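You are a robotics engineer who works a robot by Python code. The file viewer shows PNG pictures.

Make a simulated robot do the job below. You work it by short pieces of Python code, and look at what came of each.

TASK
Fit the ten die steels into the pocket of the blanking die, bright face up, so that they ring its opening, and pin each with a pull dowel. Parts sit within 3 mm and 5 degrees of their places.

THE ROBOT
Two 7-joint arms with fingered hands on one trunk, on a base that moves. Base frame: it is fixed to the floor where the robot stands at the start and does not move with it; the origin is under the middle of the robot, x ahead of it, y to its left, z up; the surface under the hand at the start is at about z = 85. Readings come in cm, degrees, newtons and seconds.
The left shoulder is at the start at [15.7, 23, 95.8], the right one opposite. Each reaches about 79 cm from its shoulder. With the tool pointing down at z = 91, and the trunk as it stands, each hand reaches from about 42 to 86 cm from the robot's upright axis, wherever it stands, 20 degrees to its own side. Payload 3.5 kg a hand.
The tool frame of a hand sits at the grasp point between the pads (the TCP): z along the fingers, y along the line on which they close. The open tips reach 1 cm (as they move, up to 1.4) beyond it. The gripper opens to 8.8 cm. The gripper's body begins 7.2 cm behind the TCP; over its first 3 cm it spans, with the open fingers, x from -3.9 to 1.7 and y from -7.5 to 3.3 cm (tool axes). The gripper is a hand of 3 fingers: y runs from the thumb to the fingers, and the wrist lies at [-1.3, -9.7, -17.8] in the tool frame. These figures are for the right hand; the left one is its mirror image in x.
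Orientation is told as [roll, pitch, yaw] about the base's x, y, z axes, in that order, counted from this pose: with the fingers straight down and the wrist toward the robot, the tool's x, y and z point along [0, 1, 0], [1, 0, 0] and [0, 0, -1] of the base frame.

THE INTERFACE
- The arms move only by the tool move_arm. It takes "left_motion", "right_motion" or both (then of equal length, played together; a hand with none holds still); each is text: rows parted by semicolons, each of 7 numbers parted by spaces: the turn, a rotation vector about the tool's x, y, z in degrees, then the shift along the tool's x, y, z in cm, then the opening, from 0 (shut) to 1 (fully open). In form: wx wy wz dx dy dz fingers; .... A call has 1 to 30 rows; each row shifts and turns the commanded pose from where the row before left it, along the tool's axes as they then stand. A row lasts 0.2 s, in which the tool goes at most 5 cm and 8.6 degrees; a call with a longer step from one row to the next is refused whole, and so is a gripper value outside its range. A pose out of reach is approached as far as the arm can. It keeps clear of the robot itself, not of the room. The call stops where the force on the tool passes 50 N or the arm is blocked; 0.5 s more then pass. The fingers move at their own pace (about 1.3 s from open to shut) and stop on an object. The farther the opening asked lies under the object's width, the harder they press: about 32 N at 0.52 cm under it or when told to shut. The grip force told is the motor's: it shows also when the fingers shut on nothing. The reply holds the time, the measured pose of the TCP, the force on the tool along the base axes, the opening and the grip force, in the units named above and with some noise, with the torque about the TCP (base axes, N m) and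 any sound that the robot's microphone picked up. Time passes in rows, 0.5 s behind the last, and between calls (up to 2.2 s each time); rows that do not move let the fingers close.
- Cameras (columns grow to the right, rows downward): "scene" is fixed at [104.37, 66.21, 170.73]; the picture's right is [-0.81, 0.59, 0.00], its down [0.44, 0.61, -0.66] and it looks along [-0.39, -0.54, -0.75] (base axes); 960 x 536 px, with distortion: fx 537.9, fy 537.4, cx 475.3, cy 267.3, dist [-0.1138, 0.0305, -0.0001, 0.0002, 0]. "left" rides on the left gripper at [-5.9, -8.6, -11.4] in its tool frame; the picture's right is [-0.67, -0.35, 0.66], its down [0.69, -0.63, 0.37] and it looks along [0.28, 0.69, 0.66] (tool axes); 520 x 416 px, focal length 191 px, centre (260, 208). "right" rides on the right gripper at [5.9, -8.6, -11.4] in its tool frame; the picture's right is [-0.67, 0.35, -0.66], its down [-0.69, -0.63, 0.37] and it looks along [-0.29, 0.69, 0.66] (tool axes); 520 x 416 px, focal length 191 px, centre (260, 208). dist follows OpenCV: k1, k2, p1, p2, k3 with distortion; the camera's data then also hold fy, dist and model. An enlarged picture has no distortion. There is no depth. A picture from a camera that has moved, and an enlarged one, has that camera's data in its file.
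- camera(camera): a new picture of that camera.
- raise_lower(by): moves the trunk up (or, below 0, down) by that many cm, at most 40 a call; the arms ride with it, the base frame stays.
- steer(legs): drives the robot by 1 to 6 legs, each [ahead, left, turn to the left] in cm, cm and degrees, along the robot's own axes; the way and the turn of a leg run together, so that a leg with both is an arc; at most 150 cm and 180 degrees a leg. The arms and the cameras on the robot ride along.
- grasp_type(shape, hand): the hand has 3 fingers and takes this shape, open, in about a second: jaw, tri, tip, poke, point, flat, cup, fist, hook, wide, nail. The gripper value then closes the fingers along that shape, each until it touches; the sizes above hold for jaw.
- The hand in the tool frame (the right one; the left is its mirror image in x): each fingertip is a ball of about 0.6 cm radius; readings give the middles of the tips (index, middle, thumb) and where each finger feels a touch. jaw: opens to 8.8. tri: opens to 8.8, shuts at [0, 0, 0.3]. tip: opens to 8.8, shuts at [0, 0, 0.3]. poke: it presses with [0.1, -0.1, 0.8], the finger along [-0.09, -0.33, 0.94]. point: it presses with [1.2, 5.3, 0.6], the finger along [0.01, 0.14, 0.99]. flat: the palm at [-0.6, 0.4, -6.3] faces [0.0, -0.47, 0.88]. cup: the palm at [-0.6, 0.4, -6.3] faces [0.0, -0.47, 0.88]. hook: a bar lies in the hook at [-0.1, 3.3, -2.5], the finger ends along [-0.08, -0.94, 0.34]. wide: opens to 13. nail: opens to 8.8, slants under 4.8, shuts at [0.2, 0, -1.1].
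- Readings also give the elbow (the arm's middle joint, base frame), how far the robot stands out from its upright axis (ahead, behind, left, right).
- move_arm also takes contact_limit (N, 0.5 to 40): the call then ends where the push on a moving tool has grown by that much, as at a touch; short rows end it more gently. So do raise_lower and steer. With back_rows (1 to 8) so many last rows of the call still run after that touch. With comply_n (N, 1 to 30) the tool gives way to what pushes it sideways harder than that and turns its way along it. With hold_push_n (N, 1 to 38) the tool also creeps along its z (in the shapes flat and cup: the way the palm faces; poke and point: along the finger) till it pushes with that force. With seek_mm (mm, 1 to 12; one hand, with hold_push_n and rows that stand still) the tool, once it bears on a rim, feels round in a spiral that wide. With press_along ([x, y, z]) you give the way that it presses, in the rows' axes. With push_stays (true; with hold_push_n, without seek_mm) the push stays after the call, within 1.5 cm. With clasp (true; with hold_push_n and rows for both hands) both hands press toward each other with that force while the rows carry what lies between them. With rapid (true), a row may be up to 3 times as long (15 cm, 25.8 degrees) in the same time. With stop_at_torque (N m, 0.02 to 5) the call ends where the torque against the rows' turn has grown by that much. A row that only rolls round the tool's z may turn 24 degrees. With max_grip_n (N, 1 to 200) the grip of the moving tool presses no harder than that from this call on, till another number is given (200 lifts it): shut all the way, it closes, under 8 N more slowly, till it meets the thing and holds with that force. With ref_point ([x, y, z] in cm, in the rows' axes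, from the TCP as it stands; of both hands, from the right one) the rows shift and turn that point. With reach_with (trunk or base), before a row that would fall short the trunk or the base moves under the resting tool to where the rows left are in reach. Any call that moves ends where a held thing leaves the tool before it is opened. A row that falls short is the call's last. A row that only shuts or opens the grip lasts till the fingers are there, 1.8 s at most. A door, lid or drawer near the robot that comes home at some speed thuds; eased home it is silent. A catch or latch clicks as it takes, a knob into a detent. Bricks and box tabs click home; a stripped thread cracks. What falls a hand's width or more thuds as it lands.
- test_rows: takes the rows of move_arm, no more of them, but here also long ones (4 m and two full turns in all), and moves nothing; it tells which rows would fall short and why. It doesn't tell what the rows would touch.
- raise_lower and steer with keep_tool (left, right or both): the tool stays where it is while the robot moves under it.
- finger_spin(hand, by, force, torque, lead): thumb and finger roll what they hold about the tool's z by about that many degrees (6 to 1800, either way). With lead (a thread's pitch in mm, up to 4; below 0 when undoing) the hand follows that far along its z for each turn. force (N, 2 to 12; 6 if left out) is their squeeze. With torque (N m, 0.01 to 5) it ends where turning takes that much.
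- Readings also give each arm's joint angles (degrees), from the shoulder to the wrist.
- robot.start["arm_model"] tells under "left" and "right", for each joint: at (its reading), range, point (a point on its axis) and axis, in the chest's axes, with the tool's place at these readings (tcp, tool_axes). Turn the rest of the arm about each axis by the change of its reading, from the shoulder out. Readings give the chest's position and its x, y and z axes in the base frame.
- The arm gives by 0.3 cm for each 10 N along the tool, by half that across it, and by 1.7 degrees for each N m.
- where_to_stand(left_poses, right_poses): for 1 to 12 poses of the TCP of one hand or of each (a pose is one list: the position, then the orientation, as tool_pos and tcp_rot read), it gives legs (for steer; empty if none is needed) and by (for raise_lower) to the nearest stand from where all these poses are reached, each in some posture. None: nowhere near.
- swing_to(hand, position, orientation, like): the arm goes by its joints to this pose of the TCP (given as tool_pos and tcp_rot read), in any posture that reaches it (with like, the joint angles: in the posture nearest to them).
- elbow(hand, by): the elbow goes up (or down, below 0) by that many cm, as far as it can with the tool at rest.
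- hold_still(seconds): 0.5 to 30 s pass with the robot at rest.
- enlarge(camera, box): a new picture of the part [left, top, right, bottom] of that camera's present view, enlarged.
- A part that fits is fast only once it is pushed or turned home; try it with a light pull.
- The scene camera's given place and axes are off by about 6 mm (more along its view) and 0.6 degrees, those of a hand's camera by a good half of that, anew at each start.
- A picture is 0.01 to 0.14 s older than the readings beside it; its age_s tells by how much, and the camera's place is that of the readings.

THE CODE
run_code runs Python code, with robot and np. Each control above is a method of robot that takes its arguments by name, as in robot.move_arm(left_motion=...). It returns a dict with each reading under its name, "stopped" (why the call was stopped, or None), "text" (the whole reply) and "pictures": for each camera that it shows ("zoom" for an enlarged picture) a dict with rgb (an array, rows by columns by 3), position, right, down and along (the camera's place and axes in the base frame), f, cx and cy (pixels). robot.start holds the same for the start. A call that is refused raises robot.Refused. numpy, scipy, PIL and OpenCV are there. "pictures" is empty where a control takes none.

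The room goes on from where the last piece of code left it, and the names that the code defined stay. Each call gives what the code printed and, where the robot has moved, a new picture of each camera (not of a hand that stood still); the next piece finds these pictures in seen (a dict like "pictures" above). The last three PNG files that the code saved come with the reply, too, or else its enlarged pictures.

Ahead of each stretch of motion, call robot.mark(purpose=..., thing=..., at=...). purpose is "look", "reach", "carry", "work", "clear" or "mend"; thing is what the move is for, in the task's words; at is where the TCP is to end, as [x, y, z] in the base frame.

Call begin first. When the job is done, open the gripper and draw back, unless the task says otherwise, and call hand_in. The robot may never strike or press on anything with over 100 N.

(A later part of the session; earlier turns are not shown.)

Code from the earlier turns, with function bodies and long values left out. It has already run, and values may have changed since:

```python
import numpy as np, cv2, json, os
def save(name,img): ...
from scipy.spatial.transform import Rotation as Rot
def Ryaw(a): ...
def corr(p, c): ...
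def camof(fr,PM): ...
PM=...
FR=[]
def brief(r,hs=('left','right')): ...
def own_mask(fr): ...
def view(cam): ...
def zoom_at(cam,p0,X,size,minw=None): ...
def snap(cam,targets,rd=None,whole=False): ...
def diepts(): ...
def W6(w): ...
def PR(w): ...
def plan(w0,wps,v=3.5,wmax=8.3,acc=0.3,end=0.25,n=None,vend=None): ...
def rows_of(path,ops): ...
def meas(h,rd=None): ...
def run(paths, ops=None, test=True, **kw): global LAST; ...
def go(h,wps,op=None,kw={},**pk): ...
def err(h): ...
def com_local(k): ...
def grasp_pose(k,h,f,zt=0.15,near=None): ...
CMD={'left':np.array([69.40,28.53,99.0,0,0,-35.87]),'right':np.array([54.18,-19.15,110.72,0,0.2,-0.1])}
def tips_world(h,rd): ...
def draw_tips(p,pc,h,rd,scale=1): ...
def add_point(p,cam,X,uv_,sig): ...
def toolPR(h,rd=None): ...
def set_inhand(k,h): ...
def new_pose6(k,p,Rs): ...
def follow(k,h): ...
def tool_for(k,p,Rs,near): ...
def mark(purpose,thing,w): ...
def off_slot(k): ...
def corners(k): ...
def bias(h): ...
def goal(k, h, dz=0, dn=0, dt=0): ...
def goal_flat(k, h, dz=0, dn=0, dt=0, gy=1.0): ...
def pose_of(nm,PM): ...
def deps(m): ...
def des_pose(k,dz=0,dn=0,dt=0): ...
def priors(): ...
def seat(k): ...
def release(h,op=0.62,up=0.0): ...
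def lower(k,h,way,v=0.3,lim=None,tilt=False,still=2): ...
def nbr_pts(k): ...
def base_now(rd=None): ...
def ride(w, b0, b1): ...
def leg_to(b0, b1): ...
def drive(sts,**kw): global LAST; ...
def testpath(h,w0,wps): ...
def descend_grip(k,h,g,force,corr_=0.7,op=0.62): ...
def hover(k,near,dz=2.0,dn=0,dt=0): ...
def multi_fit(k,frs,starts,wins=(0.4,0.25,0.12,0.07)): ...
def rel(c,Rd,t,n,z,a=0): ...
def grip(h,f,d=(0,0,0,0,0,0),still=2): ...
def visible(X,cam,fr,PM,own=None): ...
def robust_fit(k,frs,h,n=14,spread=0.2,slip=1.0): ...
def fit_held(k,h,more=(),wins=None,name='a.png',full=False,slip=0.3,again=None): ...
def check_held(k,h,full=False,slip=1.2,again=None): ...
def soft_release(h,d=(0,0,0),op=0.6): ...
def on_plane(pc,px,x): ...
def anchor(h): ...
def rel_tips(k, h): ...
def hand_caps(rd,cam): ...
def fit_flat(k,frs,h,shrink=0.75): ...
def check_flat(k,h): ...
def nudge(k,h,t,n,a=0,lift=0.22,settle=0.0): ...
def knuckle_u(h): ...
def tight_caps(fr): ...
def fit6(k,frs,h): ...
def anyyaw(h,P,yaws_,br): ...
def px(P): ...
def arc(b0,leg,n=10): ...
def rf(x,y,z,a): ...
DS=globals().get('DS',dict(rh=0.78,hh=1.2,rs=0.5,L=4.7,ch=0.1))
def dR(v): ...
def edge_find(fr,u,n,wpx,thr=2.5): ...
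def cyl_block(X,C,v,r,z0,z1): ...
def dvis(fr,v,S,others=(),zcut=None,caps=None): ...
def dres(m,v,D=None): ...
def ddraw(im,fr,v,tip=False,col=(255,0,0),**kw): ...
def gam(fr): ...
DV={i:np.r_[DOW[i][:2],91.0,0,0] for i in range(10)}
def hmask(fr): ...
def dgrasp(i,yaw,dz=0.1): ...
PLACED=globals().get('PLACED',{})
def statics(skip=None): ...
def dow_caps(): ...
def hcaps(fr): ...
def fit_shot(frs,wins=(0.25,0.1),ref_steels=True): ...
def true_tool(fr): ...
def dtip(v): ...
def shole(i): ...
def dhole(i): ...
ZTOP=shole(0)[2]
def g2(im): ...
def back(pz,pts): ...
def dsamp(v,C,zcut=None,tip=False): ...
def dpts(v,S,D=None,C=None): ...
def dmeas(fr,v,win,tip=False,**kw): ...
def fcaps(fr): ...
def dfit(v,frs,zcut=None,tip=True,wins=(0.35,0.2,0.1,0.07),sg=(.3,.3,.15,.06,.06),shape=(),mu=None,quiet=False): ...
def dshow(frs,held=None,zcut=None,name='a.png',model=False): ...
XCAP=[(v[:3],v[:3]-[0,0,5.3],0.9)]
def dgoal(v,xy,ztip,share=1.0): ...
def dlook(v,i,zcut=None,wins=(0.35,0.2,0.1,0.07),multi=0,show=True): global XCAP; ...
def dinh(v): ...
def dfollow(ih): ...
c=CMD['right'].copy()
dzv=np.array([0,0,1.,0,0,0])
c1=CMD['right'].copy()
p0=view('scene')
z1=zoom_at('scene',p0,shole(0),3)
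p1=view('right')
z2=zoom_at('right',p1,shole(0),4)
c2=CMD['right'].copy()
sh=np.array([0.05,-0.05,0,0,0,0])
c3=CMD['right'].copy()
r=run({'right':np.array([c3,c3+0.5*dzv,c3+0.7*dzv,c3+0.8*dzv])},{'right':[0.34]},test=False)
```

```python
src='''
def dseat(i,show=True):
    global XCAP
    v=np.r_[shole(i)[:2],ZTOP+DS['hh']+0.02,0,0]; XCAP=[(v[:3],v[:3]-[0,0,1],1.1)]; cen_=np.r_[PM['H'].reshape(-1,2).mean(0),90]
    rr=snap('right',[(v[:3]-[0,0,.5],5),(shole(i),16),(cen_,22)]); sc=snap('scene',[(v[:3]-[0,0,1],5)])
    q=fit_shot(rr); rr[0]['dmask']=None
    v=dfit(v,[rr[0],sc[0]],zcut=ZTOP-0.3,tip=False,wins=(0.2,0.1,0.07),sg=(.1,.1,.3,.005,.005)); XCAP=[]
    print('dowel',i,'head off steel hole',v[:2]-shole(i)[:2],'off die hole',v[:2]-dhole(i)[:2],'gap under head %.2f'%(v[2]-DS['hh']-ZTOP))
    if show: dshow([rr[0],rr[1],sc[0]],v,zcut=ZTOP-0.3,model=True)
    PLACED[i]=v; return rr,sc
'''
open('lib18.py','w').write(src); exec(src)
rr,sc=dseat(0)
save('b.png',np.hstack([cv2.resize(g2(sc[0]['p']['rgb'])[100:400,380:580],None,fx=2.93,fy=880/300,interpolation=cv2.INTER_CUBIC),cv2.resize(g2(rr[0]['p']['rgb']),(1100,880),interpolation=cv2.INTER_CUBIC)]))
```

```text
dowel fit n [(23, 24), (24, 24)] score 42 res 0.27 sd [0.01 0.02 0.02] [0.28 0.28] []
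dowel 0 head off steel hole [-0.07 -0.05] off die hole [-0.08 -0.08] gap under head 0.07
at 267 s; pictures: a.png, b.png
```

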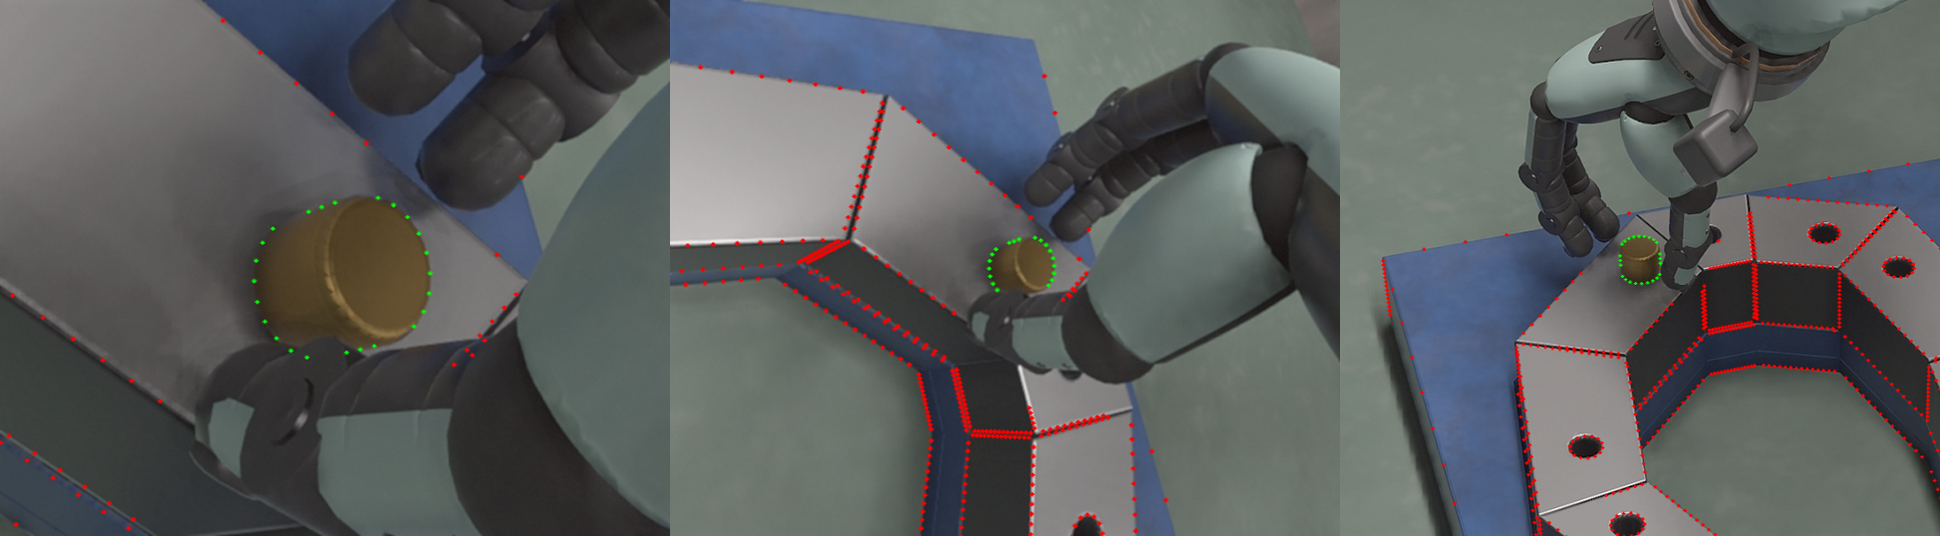

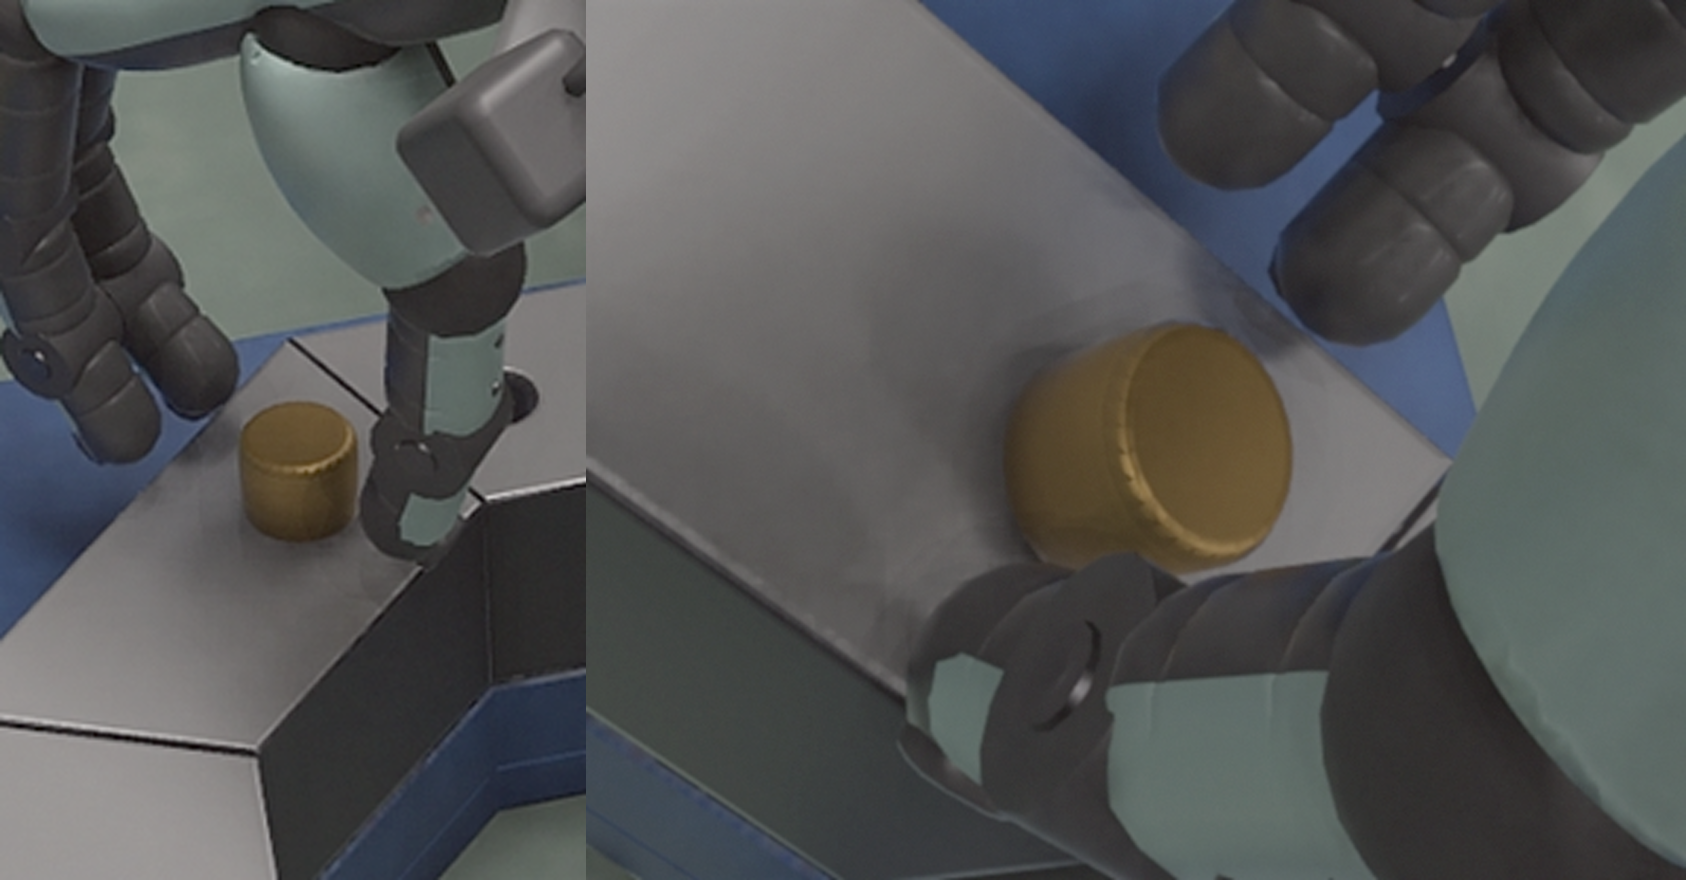

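```python
src='''
PY={1:-62,2:-64,3:-64,4:-58,5:-52,6:-45,7:-36,8:-29,9:-22}; HY={1:-88,2:-106,3:-118,4:-100,5:-78,6:-62,7:-68,8:-48,9:-48}
HOFF=np.array([-0.27,-0.17,0.0]); OPN=0.34
def dreach(i,dz=0.0,first=None):
    c=CMD['right'].copy(); g=dgrasp(i,360+PY[i],dz); d=g[:2]-c[:2]; d/=np.linalg.norm(d); a=g[5]-c[5]
    w1=np.r_[c[:2],c[2]+1.5,c[3:]]; w2=np.r_[c[:2]+2.5*d,94.3,0,0,c[5]+0.12*a]; w3=np.r_[g[:2]-2.5*d,94.0,0,0,g[5]-0.08*a]; w4=np.r_[g[:2],92.4,0,0,g[5]]
    p=plan(c,[w1,w2,w3,w4,g],v=2.8,wmax=7.5,acc=0.3,end=0.22); mark('reach','pull dowel',g)
    r=run({'right':np.vstack([p,p[-1:]])},{'right':OPN}); brief(r,['right']); err('right'); return r
def dcheck(i,show=False):
    global XCAP
    XCAP=[]; j=[k for k in DV if k!=i]
    rr=snap('right',[(DV[i][:3]-[0,0,1.5],7),((DV[j[min(1,len(j)-1)]] if j else DV[i])[:3]-[0,0,1.5],13)])
    for fr in rr: fr['dmask']=OMASK
    q=fit_shot(rr); P,R=true_tool(rr[0]); o=R.T@(DV[i][:3]-P); print('shot',q,'head in tool',o)
    if show: dshow(rr,name='b.png')
    return o
def dpick(i,o,dz=0.0,f=15):
    d=Ryaw(CMD['right'][5])@(o-HOFF-[0,0,-dz]); d=np.r_[d,0,0,0] if np.linalg.norm(d)>0.07 else np.zeros(6); print('shift',d[:3])
    r=grip('right',f,d); brief(r,['right']); return r
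def dcarry(i,hole,ih0):
    DV.pop(i); c=CMD['right'].copy(); yaw=360+HY[hole]; a=yaw-c[5]
    tg=np.r_[shole(hole)[:2]-(Ryaw(yaw)@[-0.25,-0.1,0])[:2],97.3,0,0,yaw]; tg[:2]-=BIAS2+bias('right')[:2]*0.7; d=tg[:2]-c[:2]; d/=np.linalg.norm(d)
    w1=np.r_[c[:2],c[2]+3.0,0,0,c[5]]; w2=np.r_[c[:2]+2.2*d,97.3,0,0,c[5]+0.06*a]; wm=np.r_[c[:2]+8*d,98.4,0,0,c[5]+a*8/np.linalg.norm(tg[:2]-c[:2])]; w3=np.r_[tg[:2]-2.2*d,98.4,0,0,yaw-0.06*a]
    p=plan(c,[w1,w2]+([wm] if np.linalg.norm(tg[:2]-c[:2])>14 else [])+[w3,tg],v=2.4,wmax=6,acc=0.25,end=0.25); mark('carry','pull dowel',tg-[0,0,5.8,0,0,0])
    r=run({'right':np.vstack([p,p[-1:]])}); brief(r,['right']); err('right')
    v,rr,sc=dlook(dfollow((ih0,np.array([0,0,-1.]))),hole,multi=6); return v
def dinsert(v,i,extra=0.45,lim=6):
    mid=(shole(i)+dhole(i))/2
    g1=dgoal(v,mid,ZTOP+0.4); g2=dgoal(v,dhole(i),ZTOP-2.4); g3=dgoal(v,dhole(i),ZTOP-DS['L']+0.05-extra)
    p=plan(CMD['right'],[g1,g2,g3],v=0.45,wmax=1.5,acc=0.5,end=0.25); mark('carry','pull dowel',g3+[0,0,extra,0,0,0]); ih=dinh(v)
    r=run({'right':np.vstack([p,p[-1:],p[-1:]])},contact_limit=lim); brief(r,['right']); err('right')
    w=dfollow(ih); gap=w[2]-DS['hh']-0.06-ZTOP; print('gap under head by the arm %.2f'%gap); return gap,r
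'''
open('lib19.py','w').write(src); exec(src)
BIAS2=np.array([0.03,0.0])
OMASK=cv2.dilate(np.ascontiguousarray(own_mask(dict(rd={'right_opening':3.1},cam='right'))),np.ones((3,3),np.uint8))
OMASK[232:256,240:268]=0
r=dreach(1); o=dcheck(1,show=True)
```

```text
t 269.3 stopped None {}
right [69.66, -25.72, 91.17] [-0.1, 0.2, -62.0] F [0.4, 0.6, -0.2] T [-0.05, -0.03, 0.02] open 3.17 grip 0.0 
   q [117.4, 39.6, -107.2, 65.4, -121.4, 77.3, -116.6] tips [[0.56, 2.05, 0.29], [-0.95, 2.09, 0.33], [-0.04, -2.19, 0.23]]
   right joints allow a turn about the tool's z of [40.0, -50.0]
right meas-cmd [ 0.11  0.04  0.17 -0.1   0.2   0.  ]
shot (177, 0.8049143224920465) head in tool [-0.4  -0.27  0.15]
at 269 s; pictures: scene, right, b.png
```

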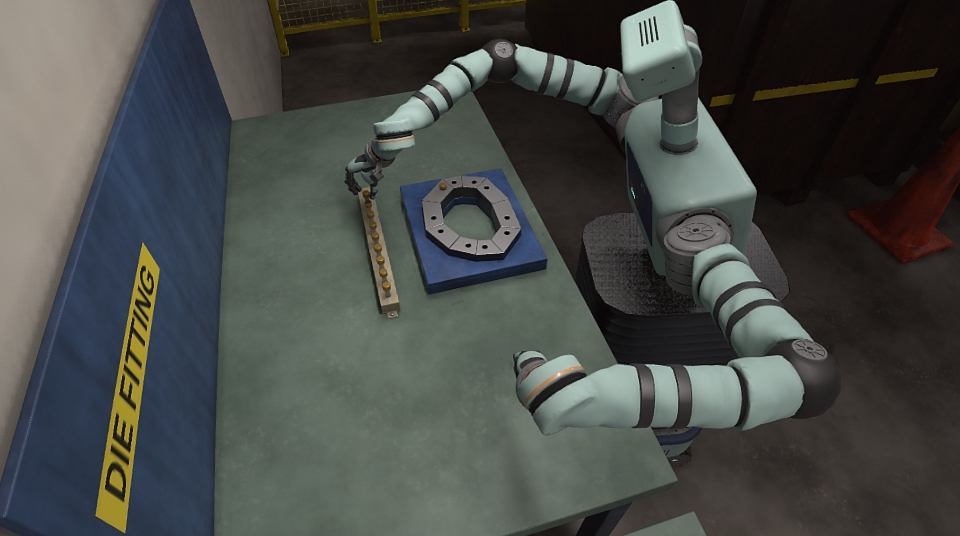

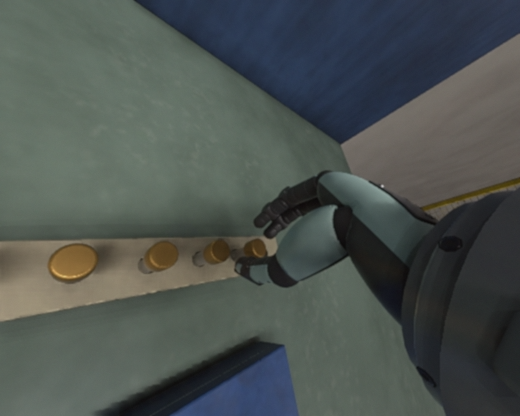

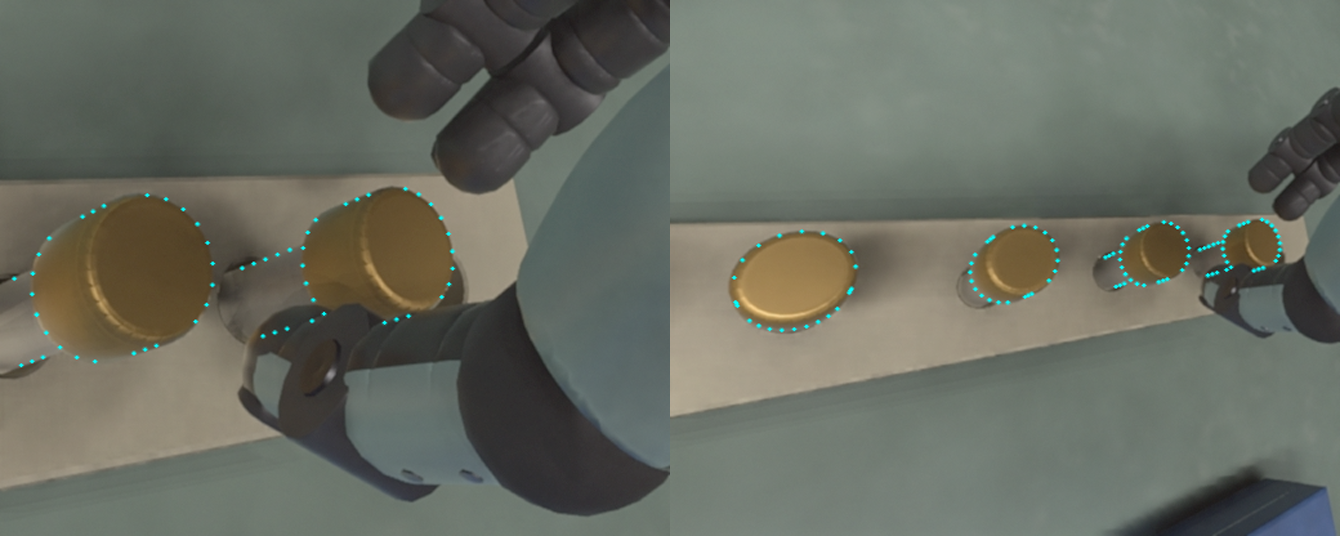

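```python
r=dpick(1,o,dz=0.0)
if r['right_opening']>0.4 and all(t is not None for t in r['right_touch']):
    v=dcarry(1,1,np.array([-0.3,-0.2,0.0]))
```

```text
shift [-0.16  0.02 -0.15]
t 271.4 stopped None {}
right [69.52, -25.79, 90.94] [-0.1, 0.2, -62.0] F [0.3, -0.5, 0.4] T [0.0, 0.03, 0.0] open 1.04 grip 10.2 
   q [117.4, 40.0, -107.3, 66.2, -121.7, 77.2, -116.0] tips [[0.55, 0.79, 0.28], [-0.88, 0.91, 0.34], [0.05, -1.27, 0.15]]
   left_mean force [0.0, 0.25, 0.14]
   right_mean force [-0.23, -0.32, 0.18]
   right_touch [[0.27, 0.54, 0.29], [-0.7, 0.55, 0.28], [0.01, -0.94, 0.23]]
   right joints allow a turn about the tool's z of [40.0, -50.0]
t 274.9 stopped None {}
right [50.47, -17.41, 97.47] [-0.1, 0.0, -87.6] F [-0.2, 0.6, -0.4] T [0.0, 0.02, -0.01] open 0.83 grip 14.9 
   q [139.1, 59.2, -113.5, 116.1, -124.0, 107.0, -83.0] tips [[0.5, 0.61, 0.24], [-0.84, 0.93, 0.45], [0.01, -1.22, 0.21]]
   right_touch [[0.32, 0.41, 0.26], [-0.72, 0.66, 0.28], [-0.08, -0.75, 0.19]]
   right joints allow a turn about the tool's z of [250.0, -90.0]
right meas-cmd [-0.02  0.14  0.17 -0.1   0.    0.4 ]
[62, 62, 62, 62, 62, 18]
dowel fit n [(33, 33), (39, 40)] score 62 res 0.56 sd [0.02 0.03 0.02] [0.2  0.15] []
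shot (819, 0.5058309544430041) tool true-meas [ 0.01  0.05 -0.09] in hand: head [-0.41  0.13 -0.19] tip [-0.13  0.03  5.52]
tilt [ 1.09 -2.48] tip off steel hole [-0.03  0.11  1.58] off die hole [-0.02  0.05] head off [-0.28 -0.  ] gap under head 6.15
at 275 s; pictures: scene, right, a.png
```

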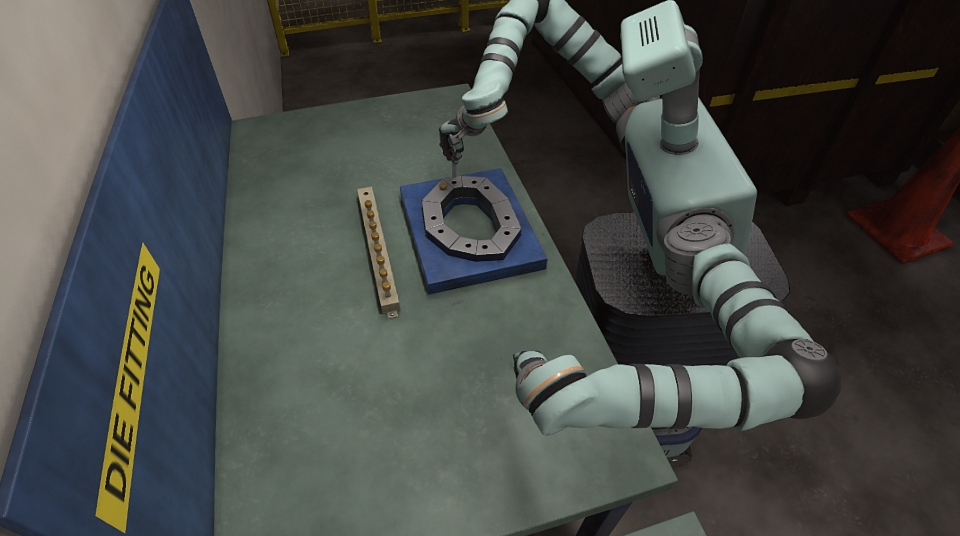

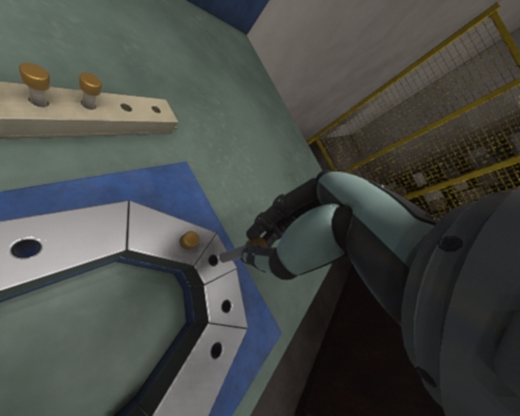

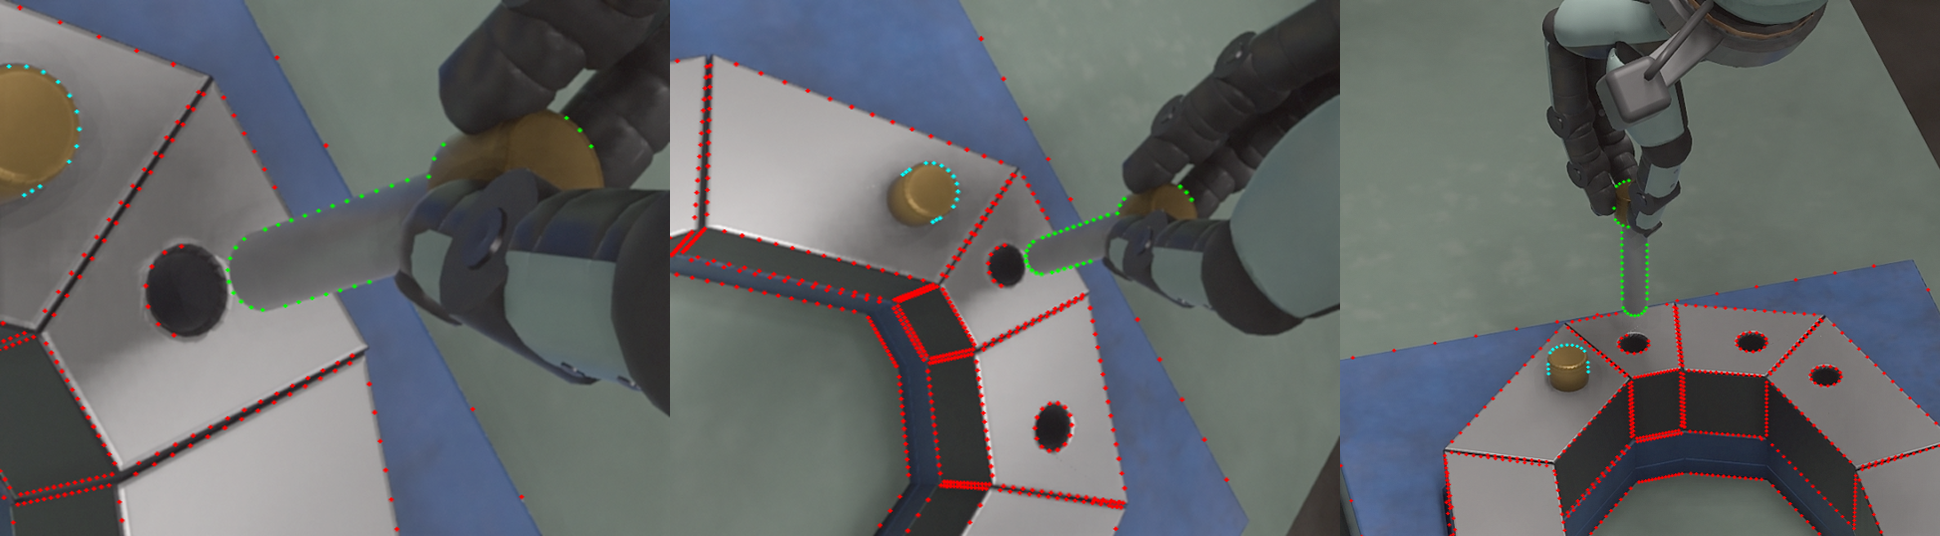

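```python
ms=[];rs_=[]
for fr in FR:
    if fr['cam']=='right':
        P,R=toolPR('right',fr['rd']); p=fr['p']; ms.append(R.T@(np.array(p['position'])-P)); rs_.append(R.T@np.c_[p['right'],p['down'],p['along']])
ms=np.array(ms); MP=np.median(ms,0); MR=Rot.from_matrix(np.array(rs_)).mean().as_matrix(); print(len(ms),MP,ms.std(0))
def true_tool(fr):
    h=fr['cam']; p=fr['p']; pn=corr(p,PM['c_'+h]); pc=camof(fr,PM)
    A=np.c_[pn['right'],pn['down'],pn['along']]; B=np.c_[pc['right'],pc['down'],pc['along']]; D=B@A.T
    R=np.c_[p['right'],p['down'],p['along']]@MR.T; P=np.array(p['position'])-R@MP
    return D@(P-pn['position'])+pc['position'],D@R
fr=[f for f in FR if f['cam']=='right'][-3]; P,R=true_tool(fr); print(R.T@(v[:3]-P),R.T@(dtip(v)-P),P)
gap,r=dinsert(v,1,extra=1.0,lim=18)
```

```text
83 [  5.97  -8.58 -11.32] [0.09 0.09 0.09]
[-0.4  -0.08 -0.1 ] [-0.11 -0.19  5.61] [ 50.47 -17.57  97.47]
t 278.8 stopped stopped in row 17 (right hand): the force on the tool changed by as much as was asked; the commanded pose now lies on the row's line, as far along as the tool got {}
right [50.78, -17.37, 91.38] [-2.5, -1.1, -87.6] F [2.0, -0.2, 2.8] T [0.01, 0.0, 0.03] open 0.86 grip 14.9 
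   q [130.4, 54.3, -113.9, 115.8, -129.2, 105.3, -76.7] tips [[0.61, 0.59, 0.26], [-1.01, 0.84, 0.2], [0.15, -1.05, 0.05]]
   right_touch [[0.27, 0.41, 0.34], [-0.77, 0.81, 0.35], [0.02, -0.67, 0.19]]
   right joints allow a turn about the tool's z of [250.0, -90.0]
   stopped in row 17 (right hand) the force on the tool changed by as much as was asked; the commanded pose now lies on the row's line, as far along as the tool got
right meas-cmd [0. 0. 0. 0. 0. 0.]
gap under head by the arm 0.01
at 279 s; pictures: scene, right
```

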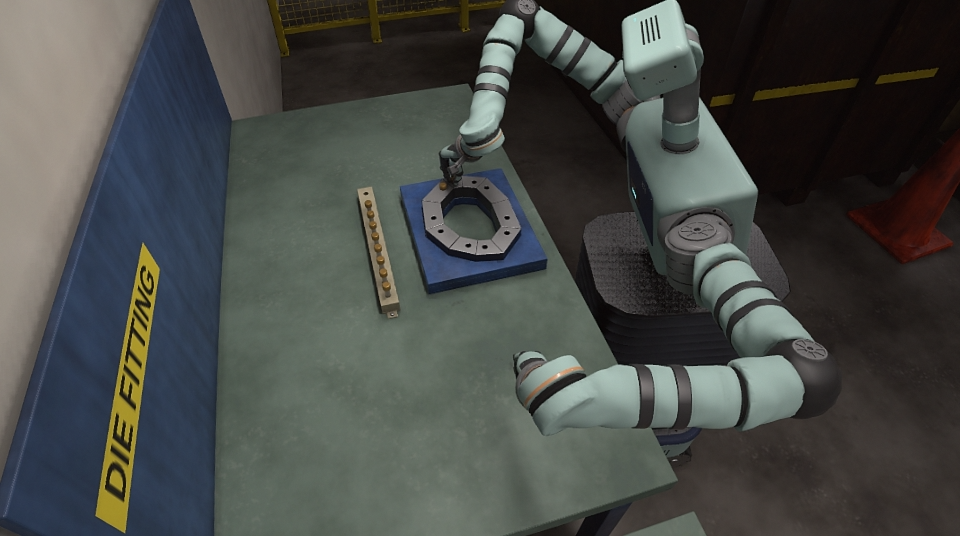

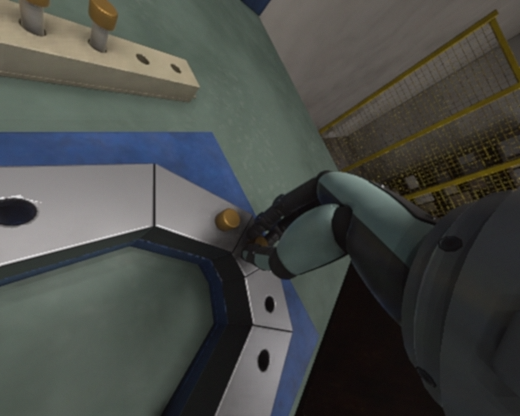

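```python
c1=CMD['right'].copy(); mark('work','pull dowel',c1+0.35*dzv)
r=run({'right':np.array([c1,c1+0.2*dzv,c1+0.38*dzv]+[c1+0.38*dzv]*3)},test=False); brief(r,['right']); err('right')
p0=view('scene'); z1=zoom_at('scene',p0,shole(1),3); p1=view('right'); z2=zoom_at('right',p1,shole(1),4)
save('a.png',np.hstack([cv2.resize(g2(z1['rgb'])[60:460,340:620],None,fx=2.2,fy=2.2,interpolation=cv2.INTER_CUBIC),cv2.resize(g2(z2['rgb']),(1100,880),interpolation=cv2.INTER_CUBIC)]))
```

```text
t 280.1 stopped None {}
right [50.77, -17.35, 91.58] [-2.6, -1.2, -87.7] F [-0.6, -1.3, -0.4] T [-0.03, 0.0, 0.02] open 0.84 grip 16.0 
   q [130.8, 54.1, -113.8, 115.6, -128.8, 105.6, -77.1] tips [[0.61, 0.59, 0.26], [-1.02, 0.97, 0.45], [0.15, -1.05, 0.05]]
   left_mean force [-0.32, 0.12, 0.11]
   right_mean force [-0.14, -1.0, -0.63]
   right_touch [[0.34, 0.47, 0.31], [-0.75, 0.69, 0.35], [0.0, -0.74, 0.17]]
   right joints allow a turn about the tool's z of [250.0, -90.0]
right meas-cmd [-0.01  0.02 -0.18 -0.1  -0.1  -0.1 ]
at 280 s; pictures: scene, a.png
```

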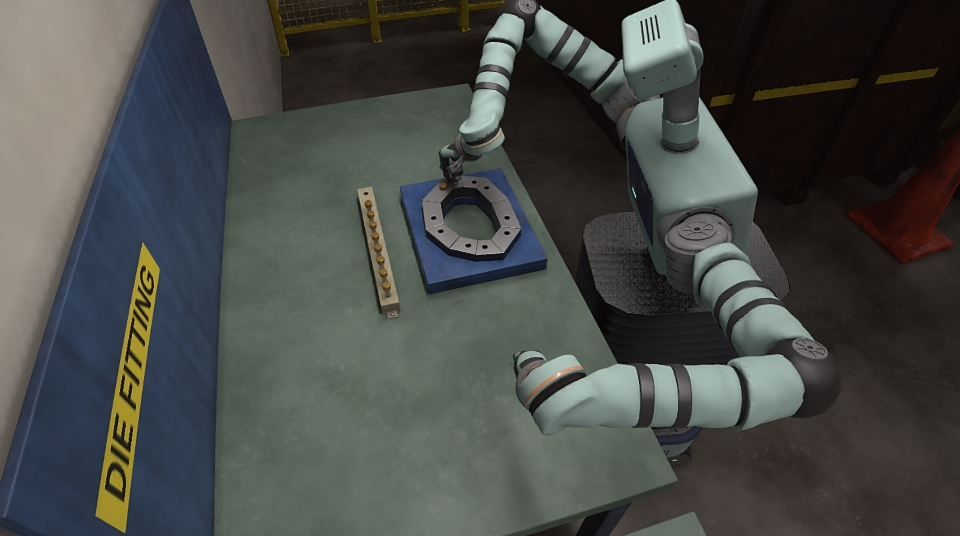

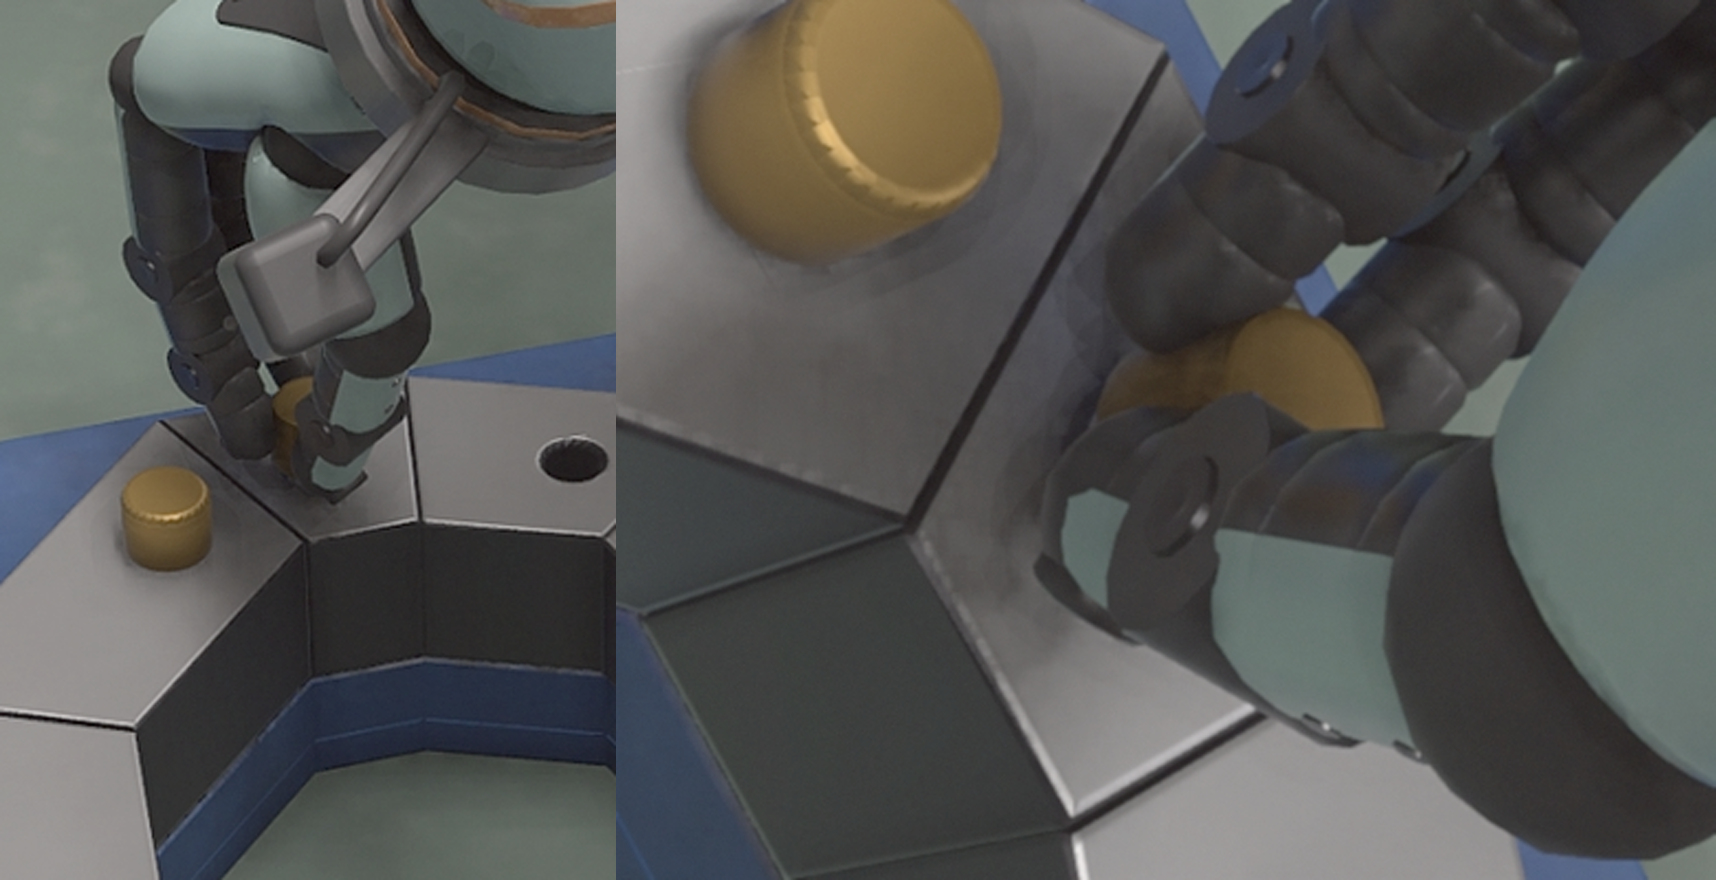

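```python
c2=CMD['right'].copy(); mark('work','pull dowel',c2-0.2*dzv)
r=run({'right':np.array([c2,c2-0.25*dzv,c2-0.45*dzv])},test=False); brief(r,['right'])
def drelease(up=0.25,op=OPN):
    c=CMD['right'].copy(); mark('clear','pull dowel',c+2*dzv)
    r=run({'right':np.array([c,c+0.5*up*dzv,c+up*dzv])},{'right':op},test=False); brief(r,['right']); return r
r=drelease(0.4); rr,sc=dseat(1)
```

```text
t 280.8 stopped None {}
right [50.71, -17.37, 91.39] [-2.5, -1.2, -87.8] F [-1.1, -2.1, 6.0] T [0.0, 0.0, 0.0] open 0.84 grip 15.0 
   q [130.3, 54.0, -114.0, 115.5, -129.2, 105.3, -76.7] tips [[0.57, 0.56, 0.22], [-0.94, 1.0, 0.4], [0.03, -1.15, 0.13]]
   right_touch [[0.32, 0.42, 0.36], [-0.67, 0.61, 0.36], [0.02, -0.86, 0.27]]
   right joints allow a turn about the tool's z of [250.0, -90.0]
t 281.7 stopped None {}
right [50.6, -17.37, 91.61] [-2.6, -1.0, -87.6] F [-0.4, 0.0, 0.2] T [0.0, -0.03, 0.0] open 1.51 grip 0.0 
   q [130.7, 54.2, -113.9, 115.8, -128.9, 105.5, -76.9] tips [[0.66, 0.99, 0.37], [-0.9, 1.41, 0.37], [-0.05, -1.56, 0.25]]
   right joints allow a turn about the tool's z of [250.0, -90.0]
dowel fit n [(23, 24), (9, 9)] score 25 res 0.55 sd [0.03 0.04 0.04] [0.28 0.29] []
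dowel 1 head off steel hole [-0.04  0.06] off die hole [-0.02  0.  ] gap under head 0.04
at 282 s; pictures: scene, right, a.png
```

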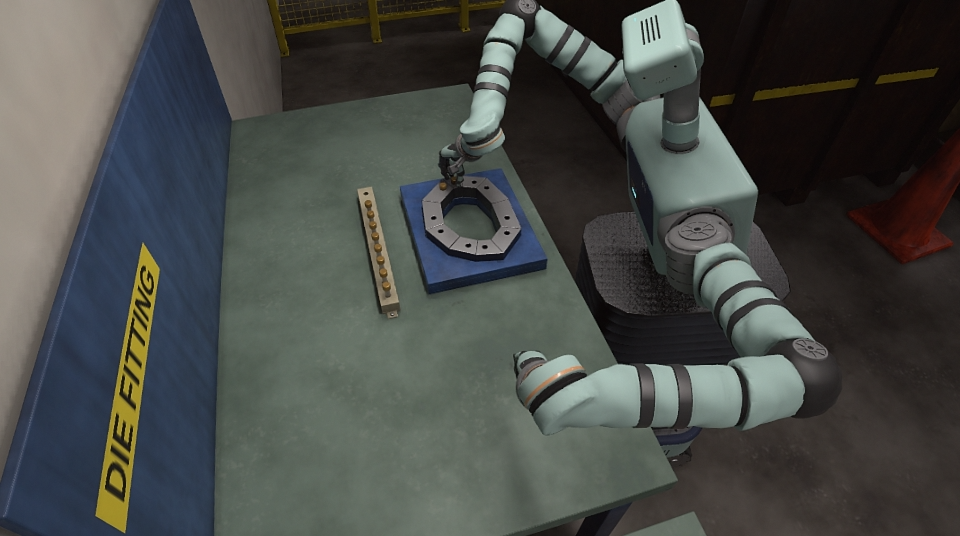

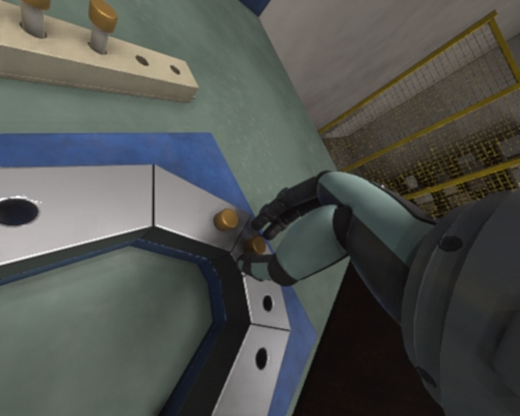

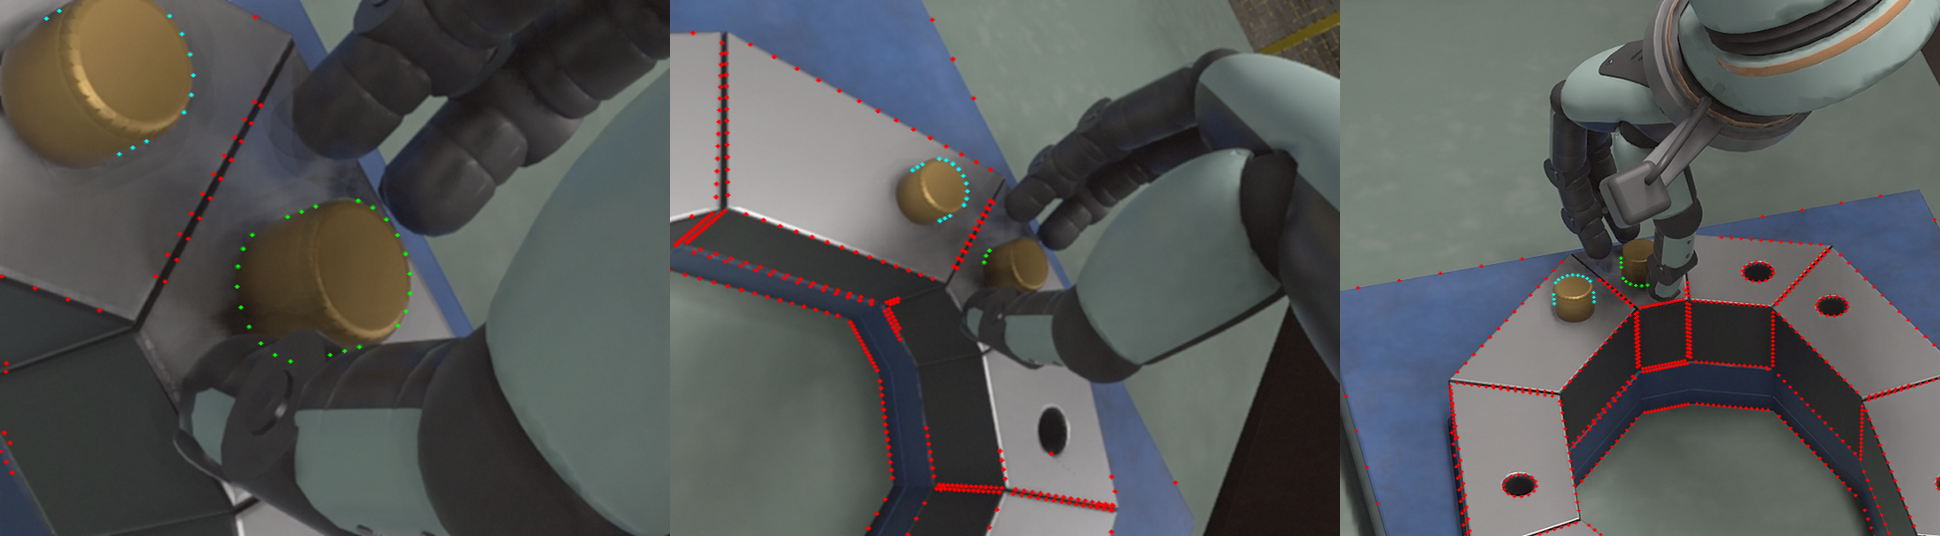

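```python
def dfetch(i):
    r=dreach(i)
    if r['stopped']: return None
    o=dcheck(i)
    if np.linalg.norm(o-HOFF)>0.6: print('large offset'); return None
    r=dpick(i,o,dz=0.03)
    if not(r['right_opening']>0.4 and all(t is not None for t in r['right_touch'])): print('poor grip'); return None
    return dcarry(i,i,np.array([-0.3,-0.15,-0.05]))
v=dfetch(2)
```

```text
t 284.7 stopped None {}
right [70.59, -22.55, 90.65] [-0.3, 0.3, -64.5] F [0.4, 0.8, -0.3] T [-0.03, 0.0, -0.02] open 3.2 grip 0.1 
   q [117.8, 34.8, -107.6, 64.1, -122.0, 80.8, -112.8] tips [[0.56, 2.13, 0.29], [-0.87, 2.07, 0.34], [0.02, -2.23, 0.14]]
   right joints allow a turn about the tool's z of [40.0, -50.0]
right meas-cmd [-0.19 -0.17 -0.35 -0.3   0.3  -0.5 ]
shot (181, 0.8482357722120556) head in tool [-0.15 -0.14 -0.41]
shift [0.12 0.02 0.38]
t 286.5 stopped None {}
right [70.7, -22.52, 91.04] [-0.3, 0.3, -64.5] F [-0.2, -0.4, -0.3] T [0.02, -0.01, -0.01] open 0.6 grip 10.7 
   q [118.1, 34.7, -107.5, 63.5, -121.7, 81.0, -113.5] tips [[0.47, 0.87, 0.46], [-0.88, 0.74, 0.43], [-0.01, -1.24, 0.27]]
   left_mean force [-0.27, -0.15, -0.18]
   right_mean force [0.02, -0.27, 0.15]
   right_touch [[0.28, 0.51, 0.43], [-0.69, 0.49, 0.45], [-0.14, -0.92, 0.3]]
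   right joints allow a turn about the tool's z of [30.0, -50.0]
t 290.3 stopped None {}
right [46.72, -14.93, 97.25] [-0.4, 0.0, -106.2] F [0.2, 0.5, -0.3] T [-0.01, 0.05, 0.02] open 0.72 grip 10.4 
   q [139.9, 56.3, -112.8, 118.5, -117.9, 116.8, -68.4] tips [[0.52, 0.6, 0.28], [-0.93, 0.92, 0.44], [-0.13, -1.18, 0.21]]
   right_touch [[0.28, 0.44, 0.34], [-0.67, 0.56, 0.33], [-0.05, -0.84, 0.17]]
   right joints allow a turn about the tool's z of [230.0, -110.0]
right meas-cmd [-0.08 -0.02 -0.05 -0.4   0.   -0.2 ]
[59, 59, 59, 59, 59, 59]
dowel fit n [(32, 32), (38, 38)] score 59 res 0.45 sd [0.02 0.02 0.02] [0.19 0.17] []
shot (739, 0.5180749858924045) tool true-meas [ 0.02  0.01 -0.04] in hand: head [-0.43 -0.02  0.01] tip [-0.14 -0.31  5.71]
tilt [ 2.05 -3.24] tip off steel hole [0.18 0.28 1.22] off die hole [0.24 0.24] head off [-0.14  0.08] gap under head 5.78
at 290 s; pictures: scene, right, a.png
```

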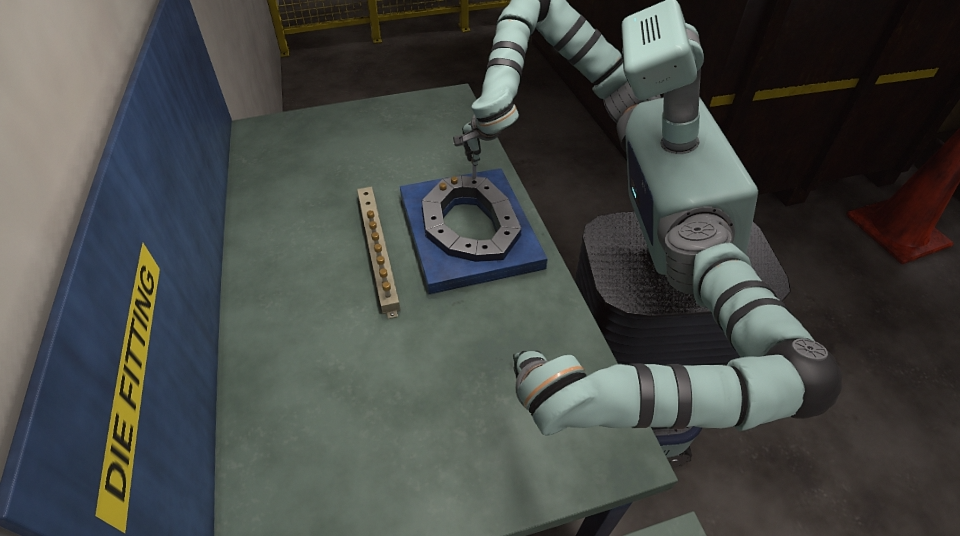

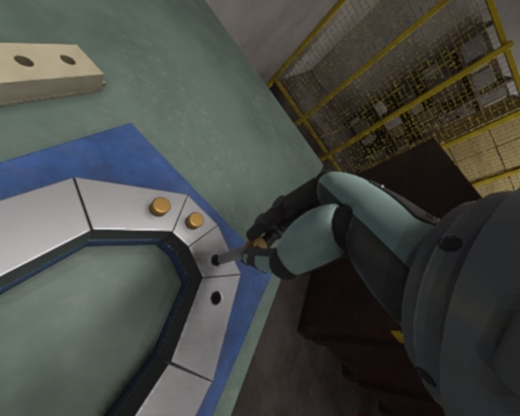

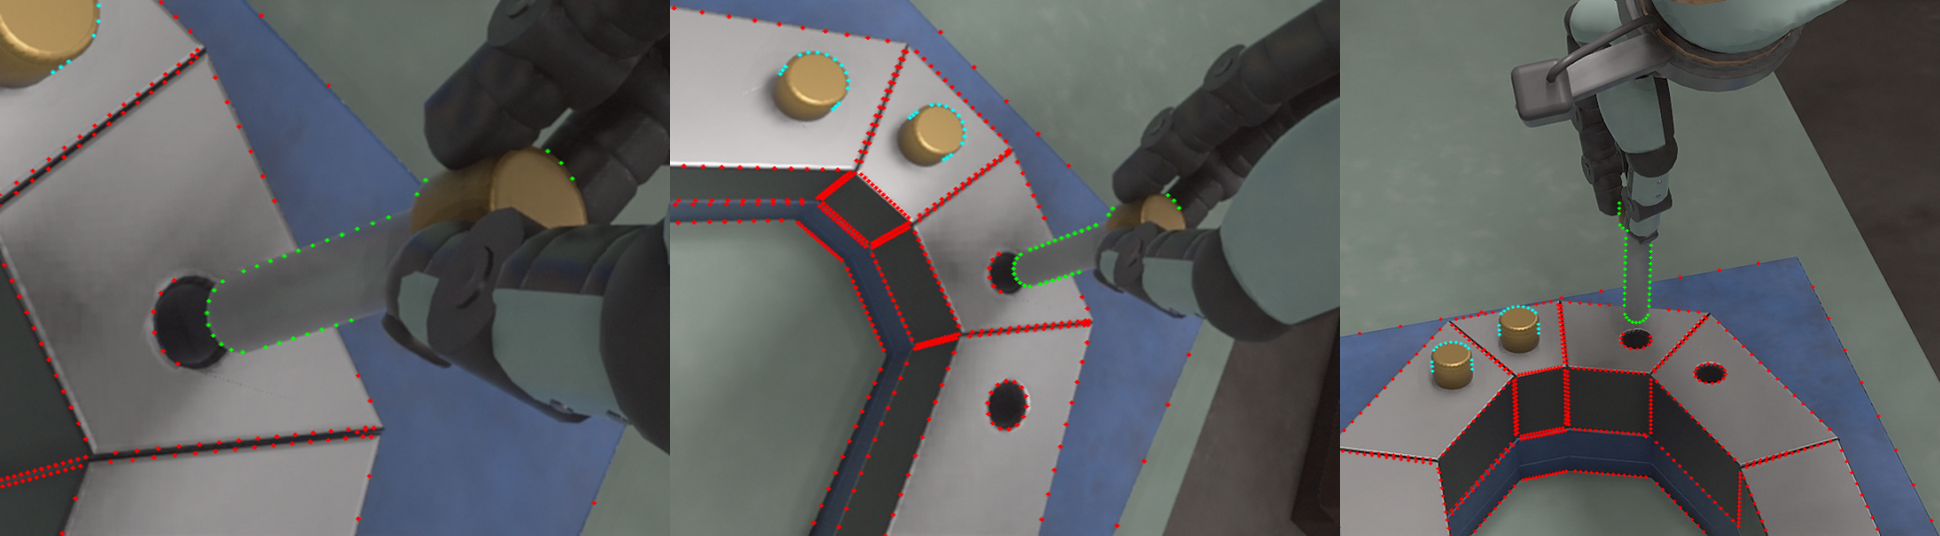

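```python
HOFF=np.array([-0.36,-0.08,0.0])
def dfinish(v,i,nxt=True):
    gap,r=dinsert(v,i,extra=0.45,lim=7)
    if gap>0.22: print('not home'); return False
    r=drelease(0.15 if r['stopped'] else 0.5); b=bias('right'); print('bias',b); CMD['right']+=0.8*b
    dseat(i); return True
ok=dfinish(v,2)
```

```text
t 294.0 stopped stopped in row 16 (right hand): the force on the tool changed by as much as was asked; the commanded pose now lies on the row's line, as far along as the tool got {}
right [46.92, -14.9, 91.46] [-2.7, -2.6, -106.3] F [0.5, -0.4, 1.7] T [0.01, -0.02, 0.0] open 0.56 grip 12.2 
   q [132.7, 50.9, -114.7, 118.0, -121.2, 114.1, -62.1] tips [[0.52, 0.6, 0.28], [-0.93, 0.92, 0.44], [-0.08, -1.2, 0.33]]
   right_touch [[0.27, 0.53, 0.26], [-0.74, 0.53, 0.34], [-0.06, -0.89, 0.38]]
   right joints allow a turn about the tool's z of [230.0, -120.0]
   stopped in row 16 (right hand) the force on the tool changed by as much as was asked; the commanded pose now lies on the row's line, as far along as the tool got
right meas-cmd [0. 0. 0. 0. 0. 0.]
gap under head by the arm -0.06
t 295.9 stopped None {}
right [46.89, -15.05, 91.6] [-2.6, -2.7, -106.2] F [-0.2, -0.8, -0.2] T [-0.02, 0.02, -0.01] open 2.9 grip 0.2 
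   q [132.9, 50.9, -114.7, 117.9, -121.1, 114.2, -62.4] tips [[0.47, 2.09, 0.32], [-0.84, 2.12, 0.38], [-0.06, -2.21, 0.23]]
   right joints allow a turn about the tool's z of [230.0, -120.0]
bias [-0.03 -0.15 -0.01  0.1  -0.1   0.1 ]
dowel fit n [(22, 24), (6, 6)] score 23 res 0.44 sd [0.03 0.02 0.03] [0.28 0.29] []
dowel 2 head off steel hole [-0.03  0.03] off die hole [ 0.03 -0.  ] gap under head 0.11
at 296 s; pictures: scene, right, a.png
```

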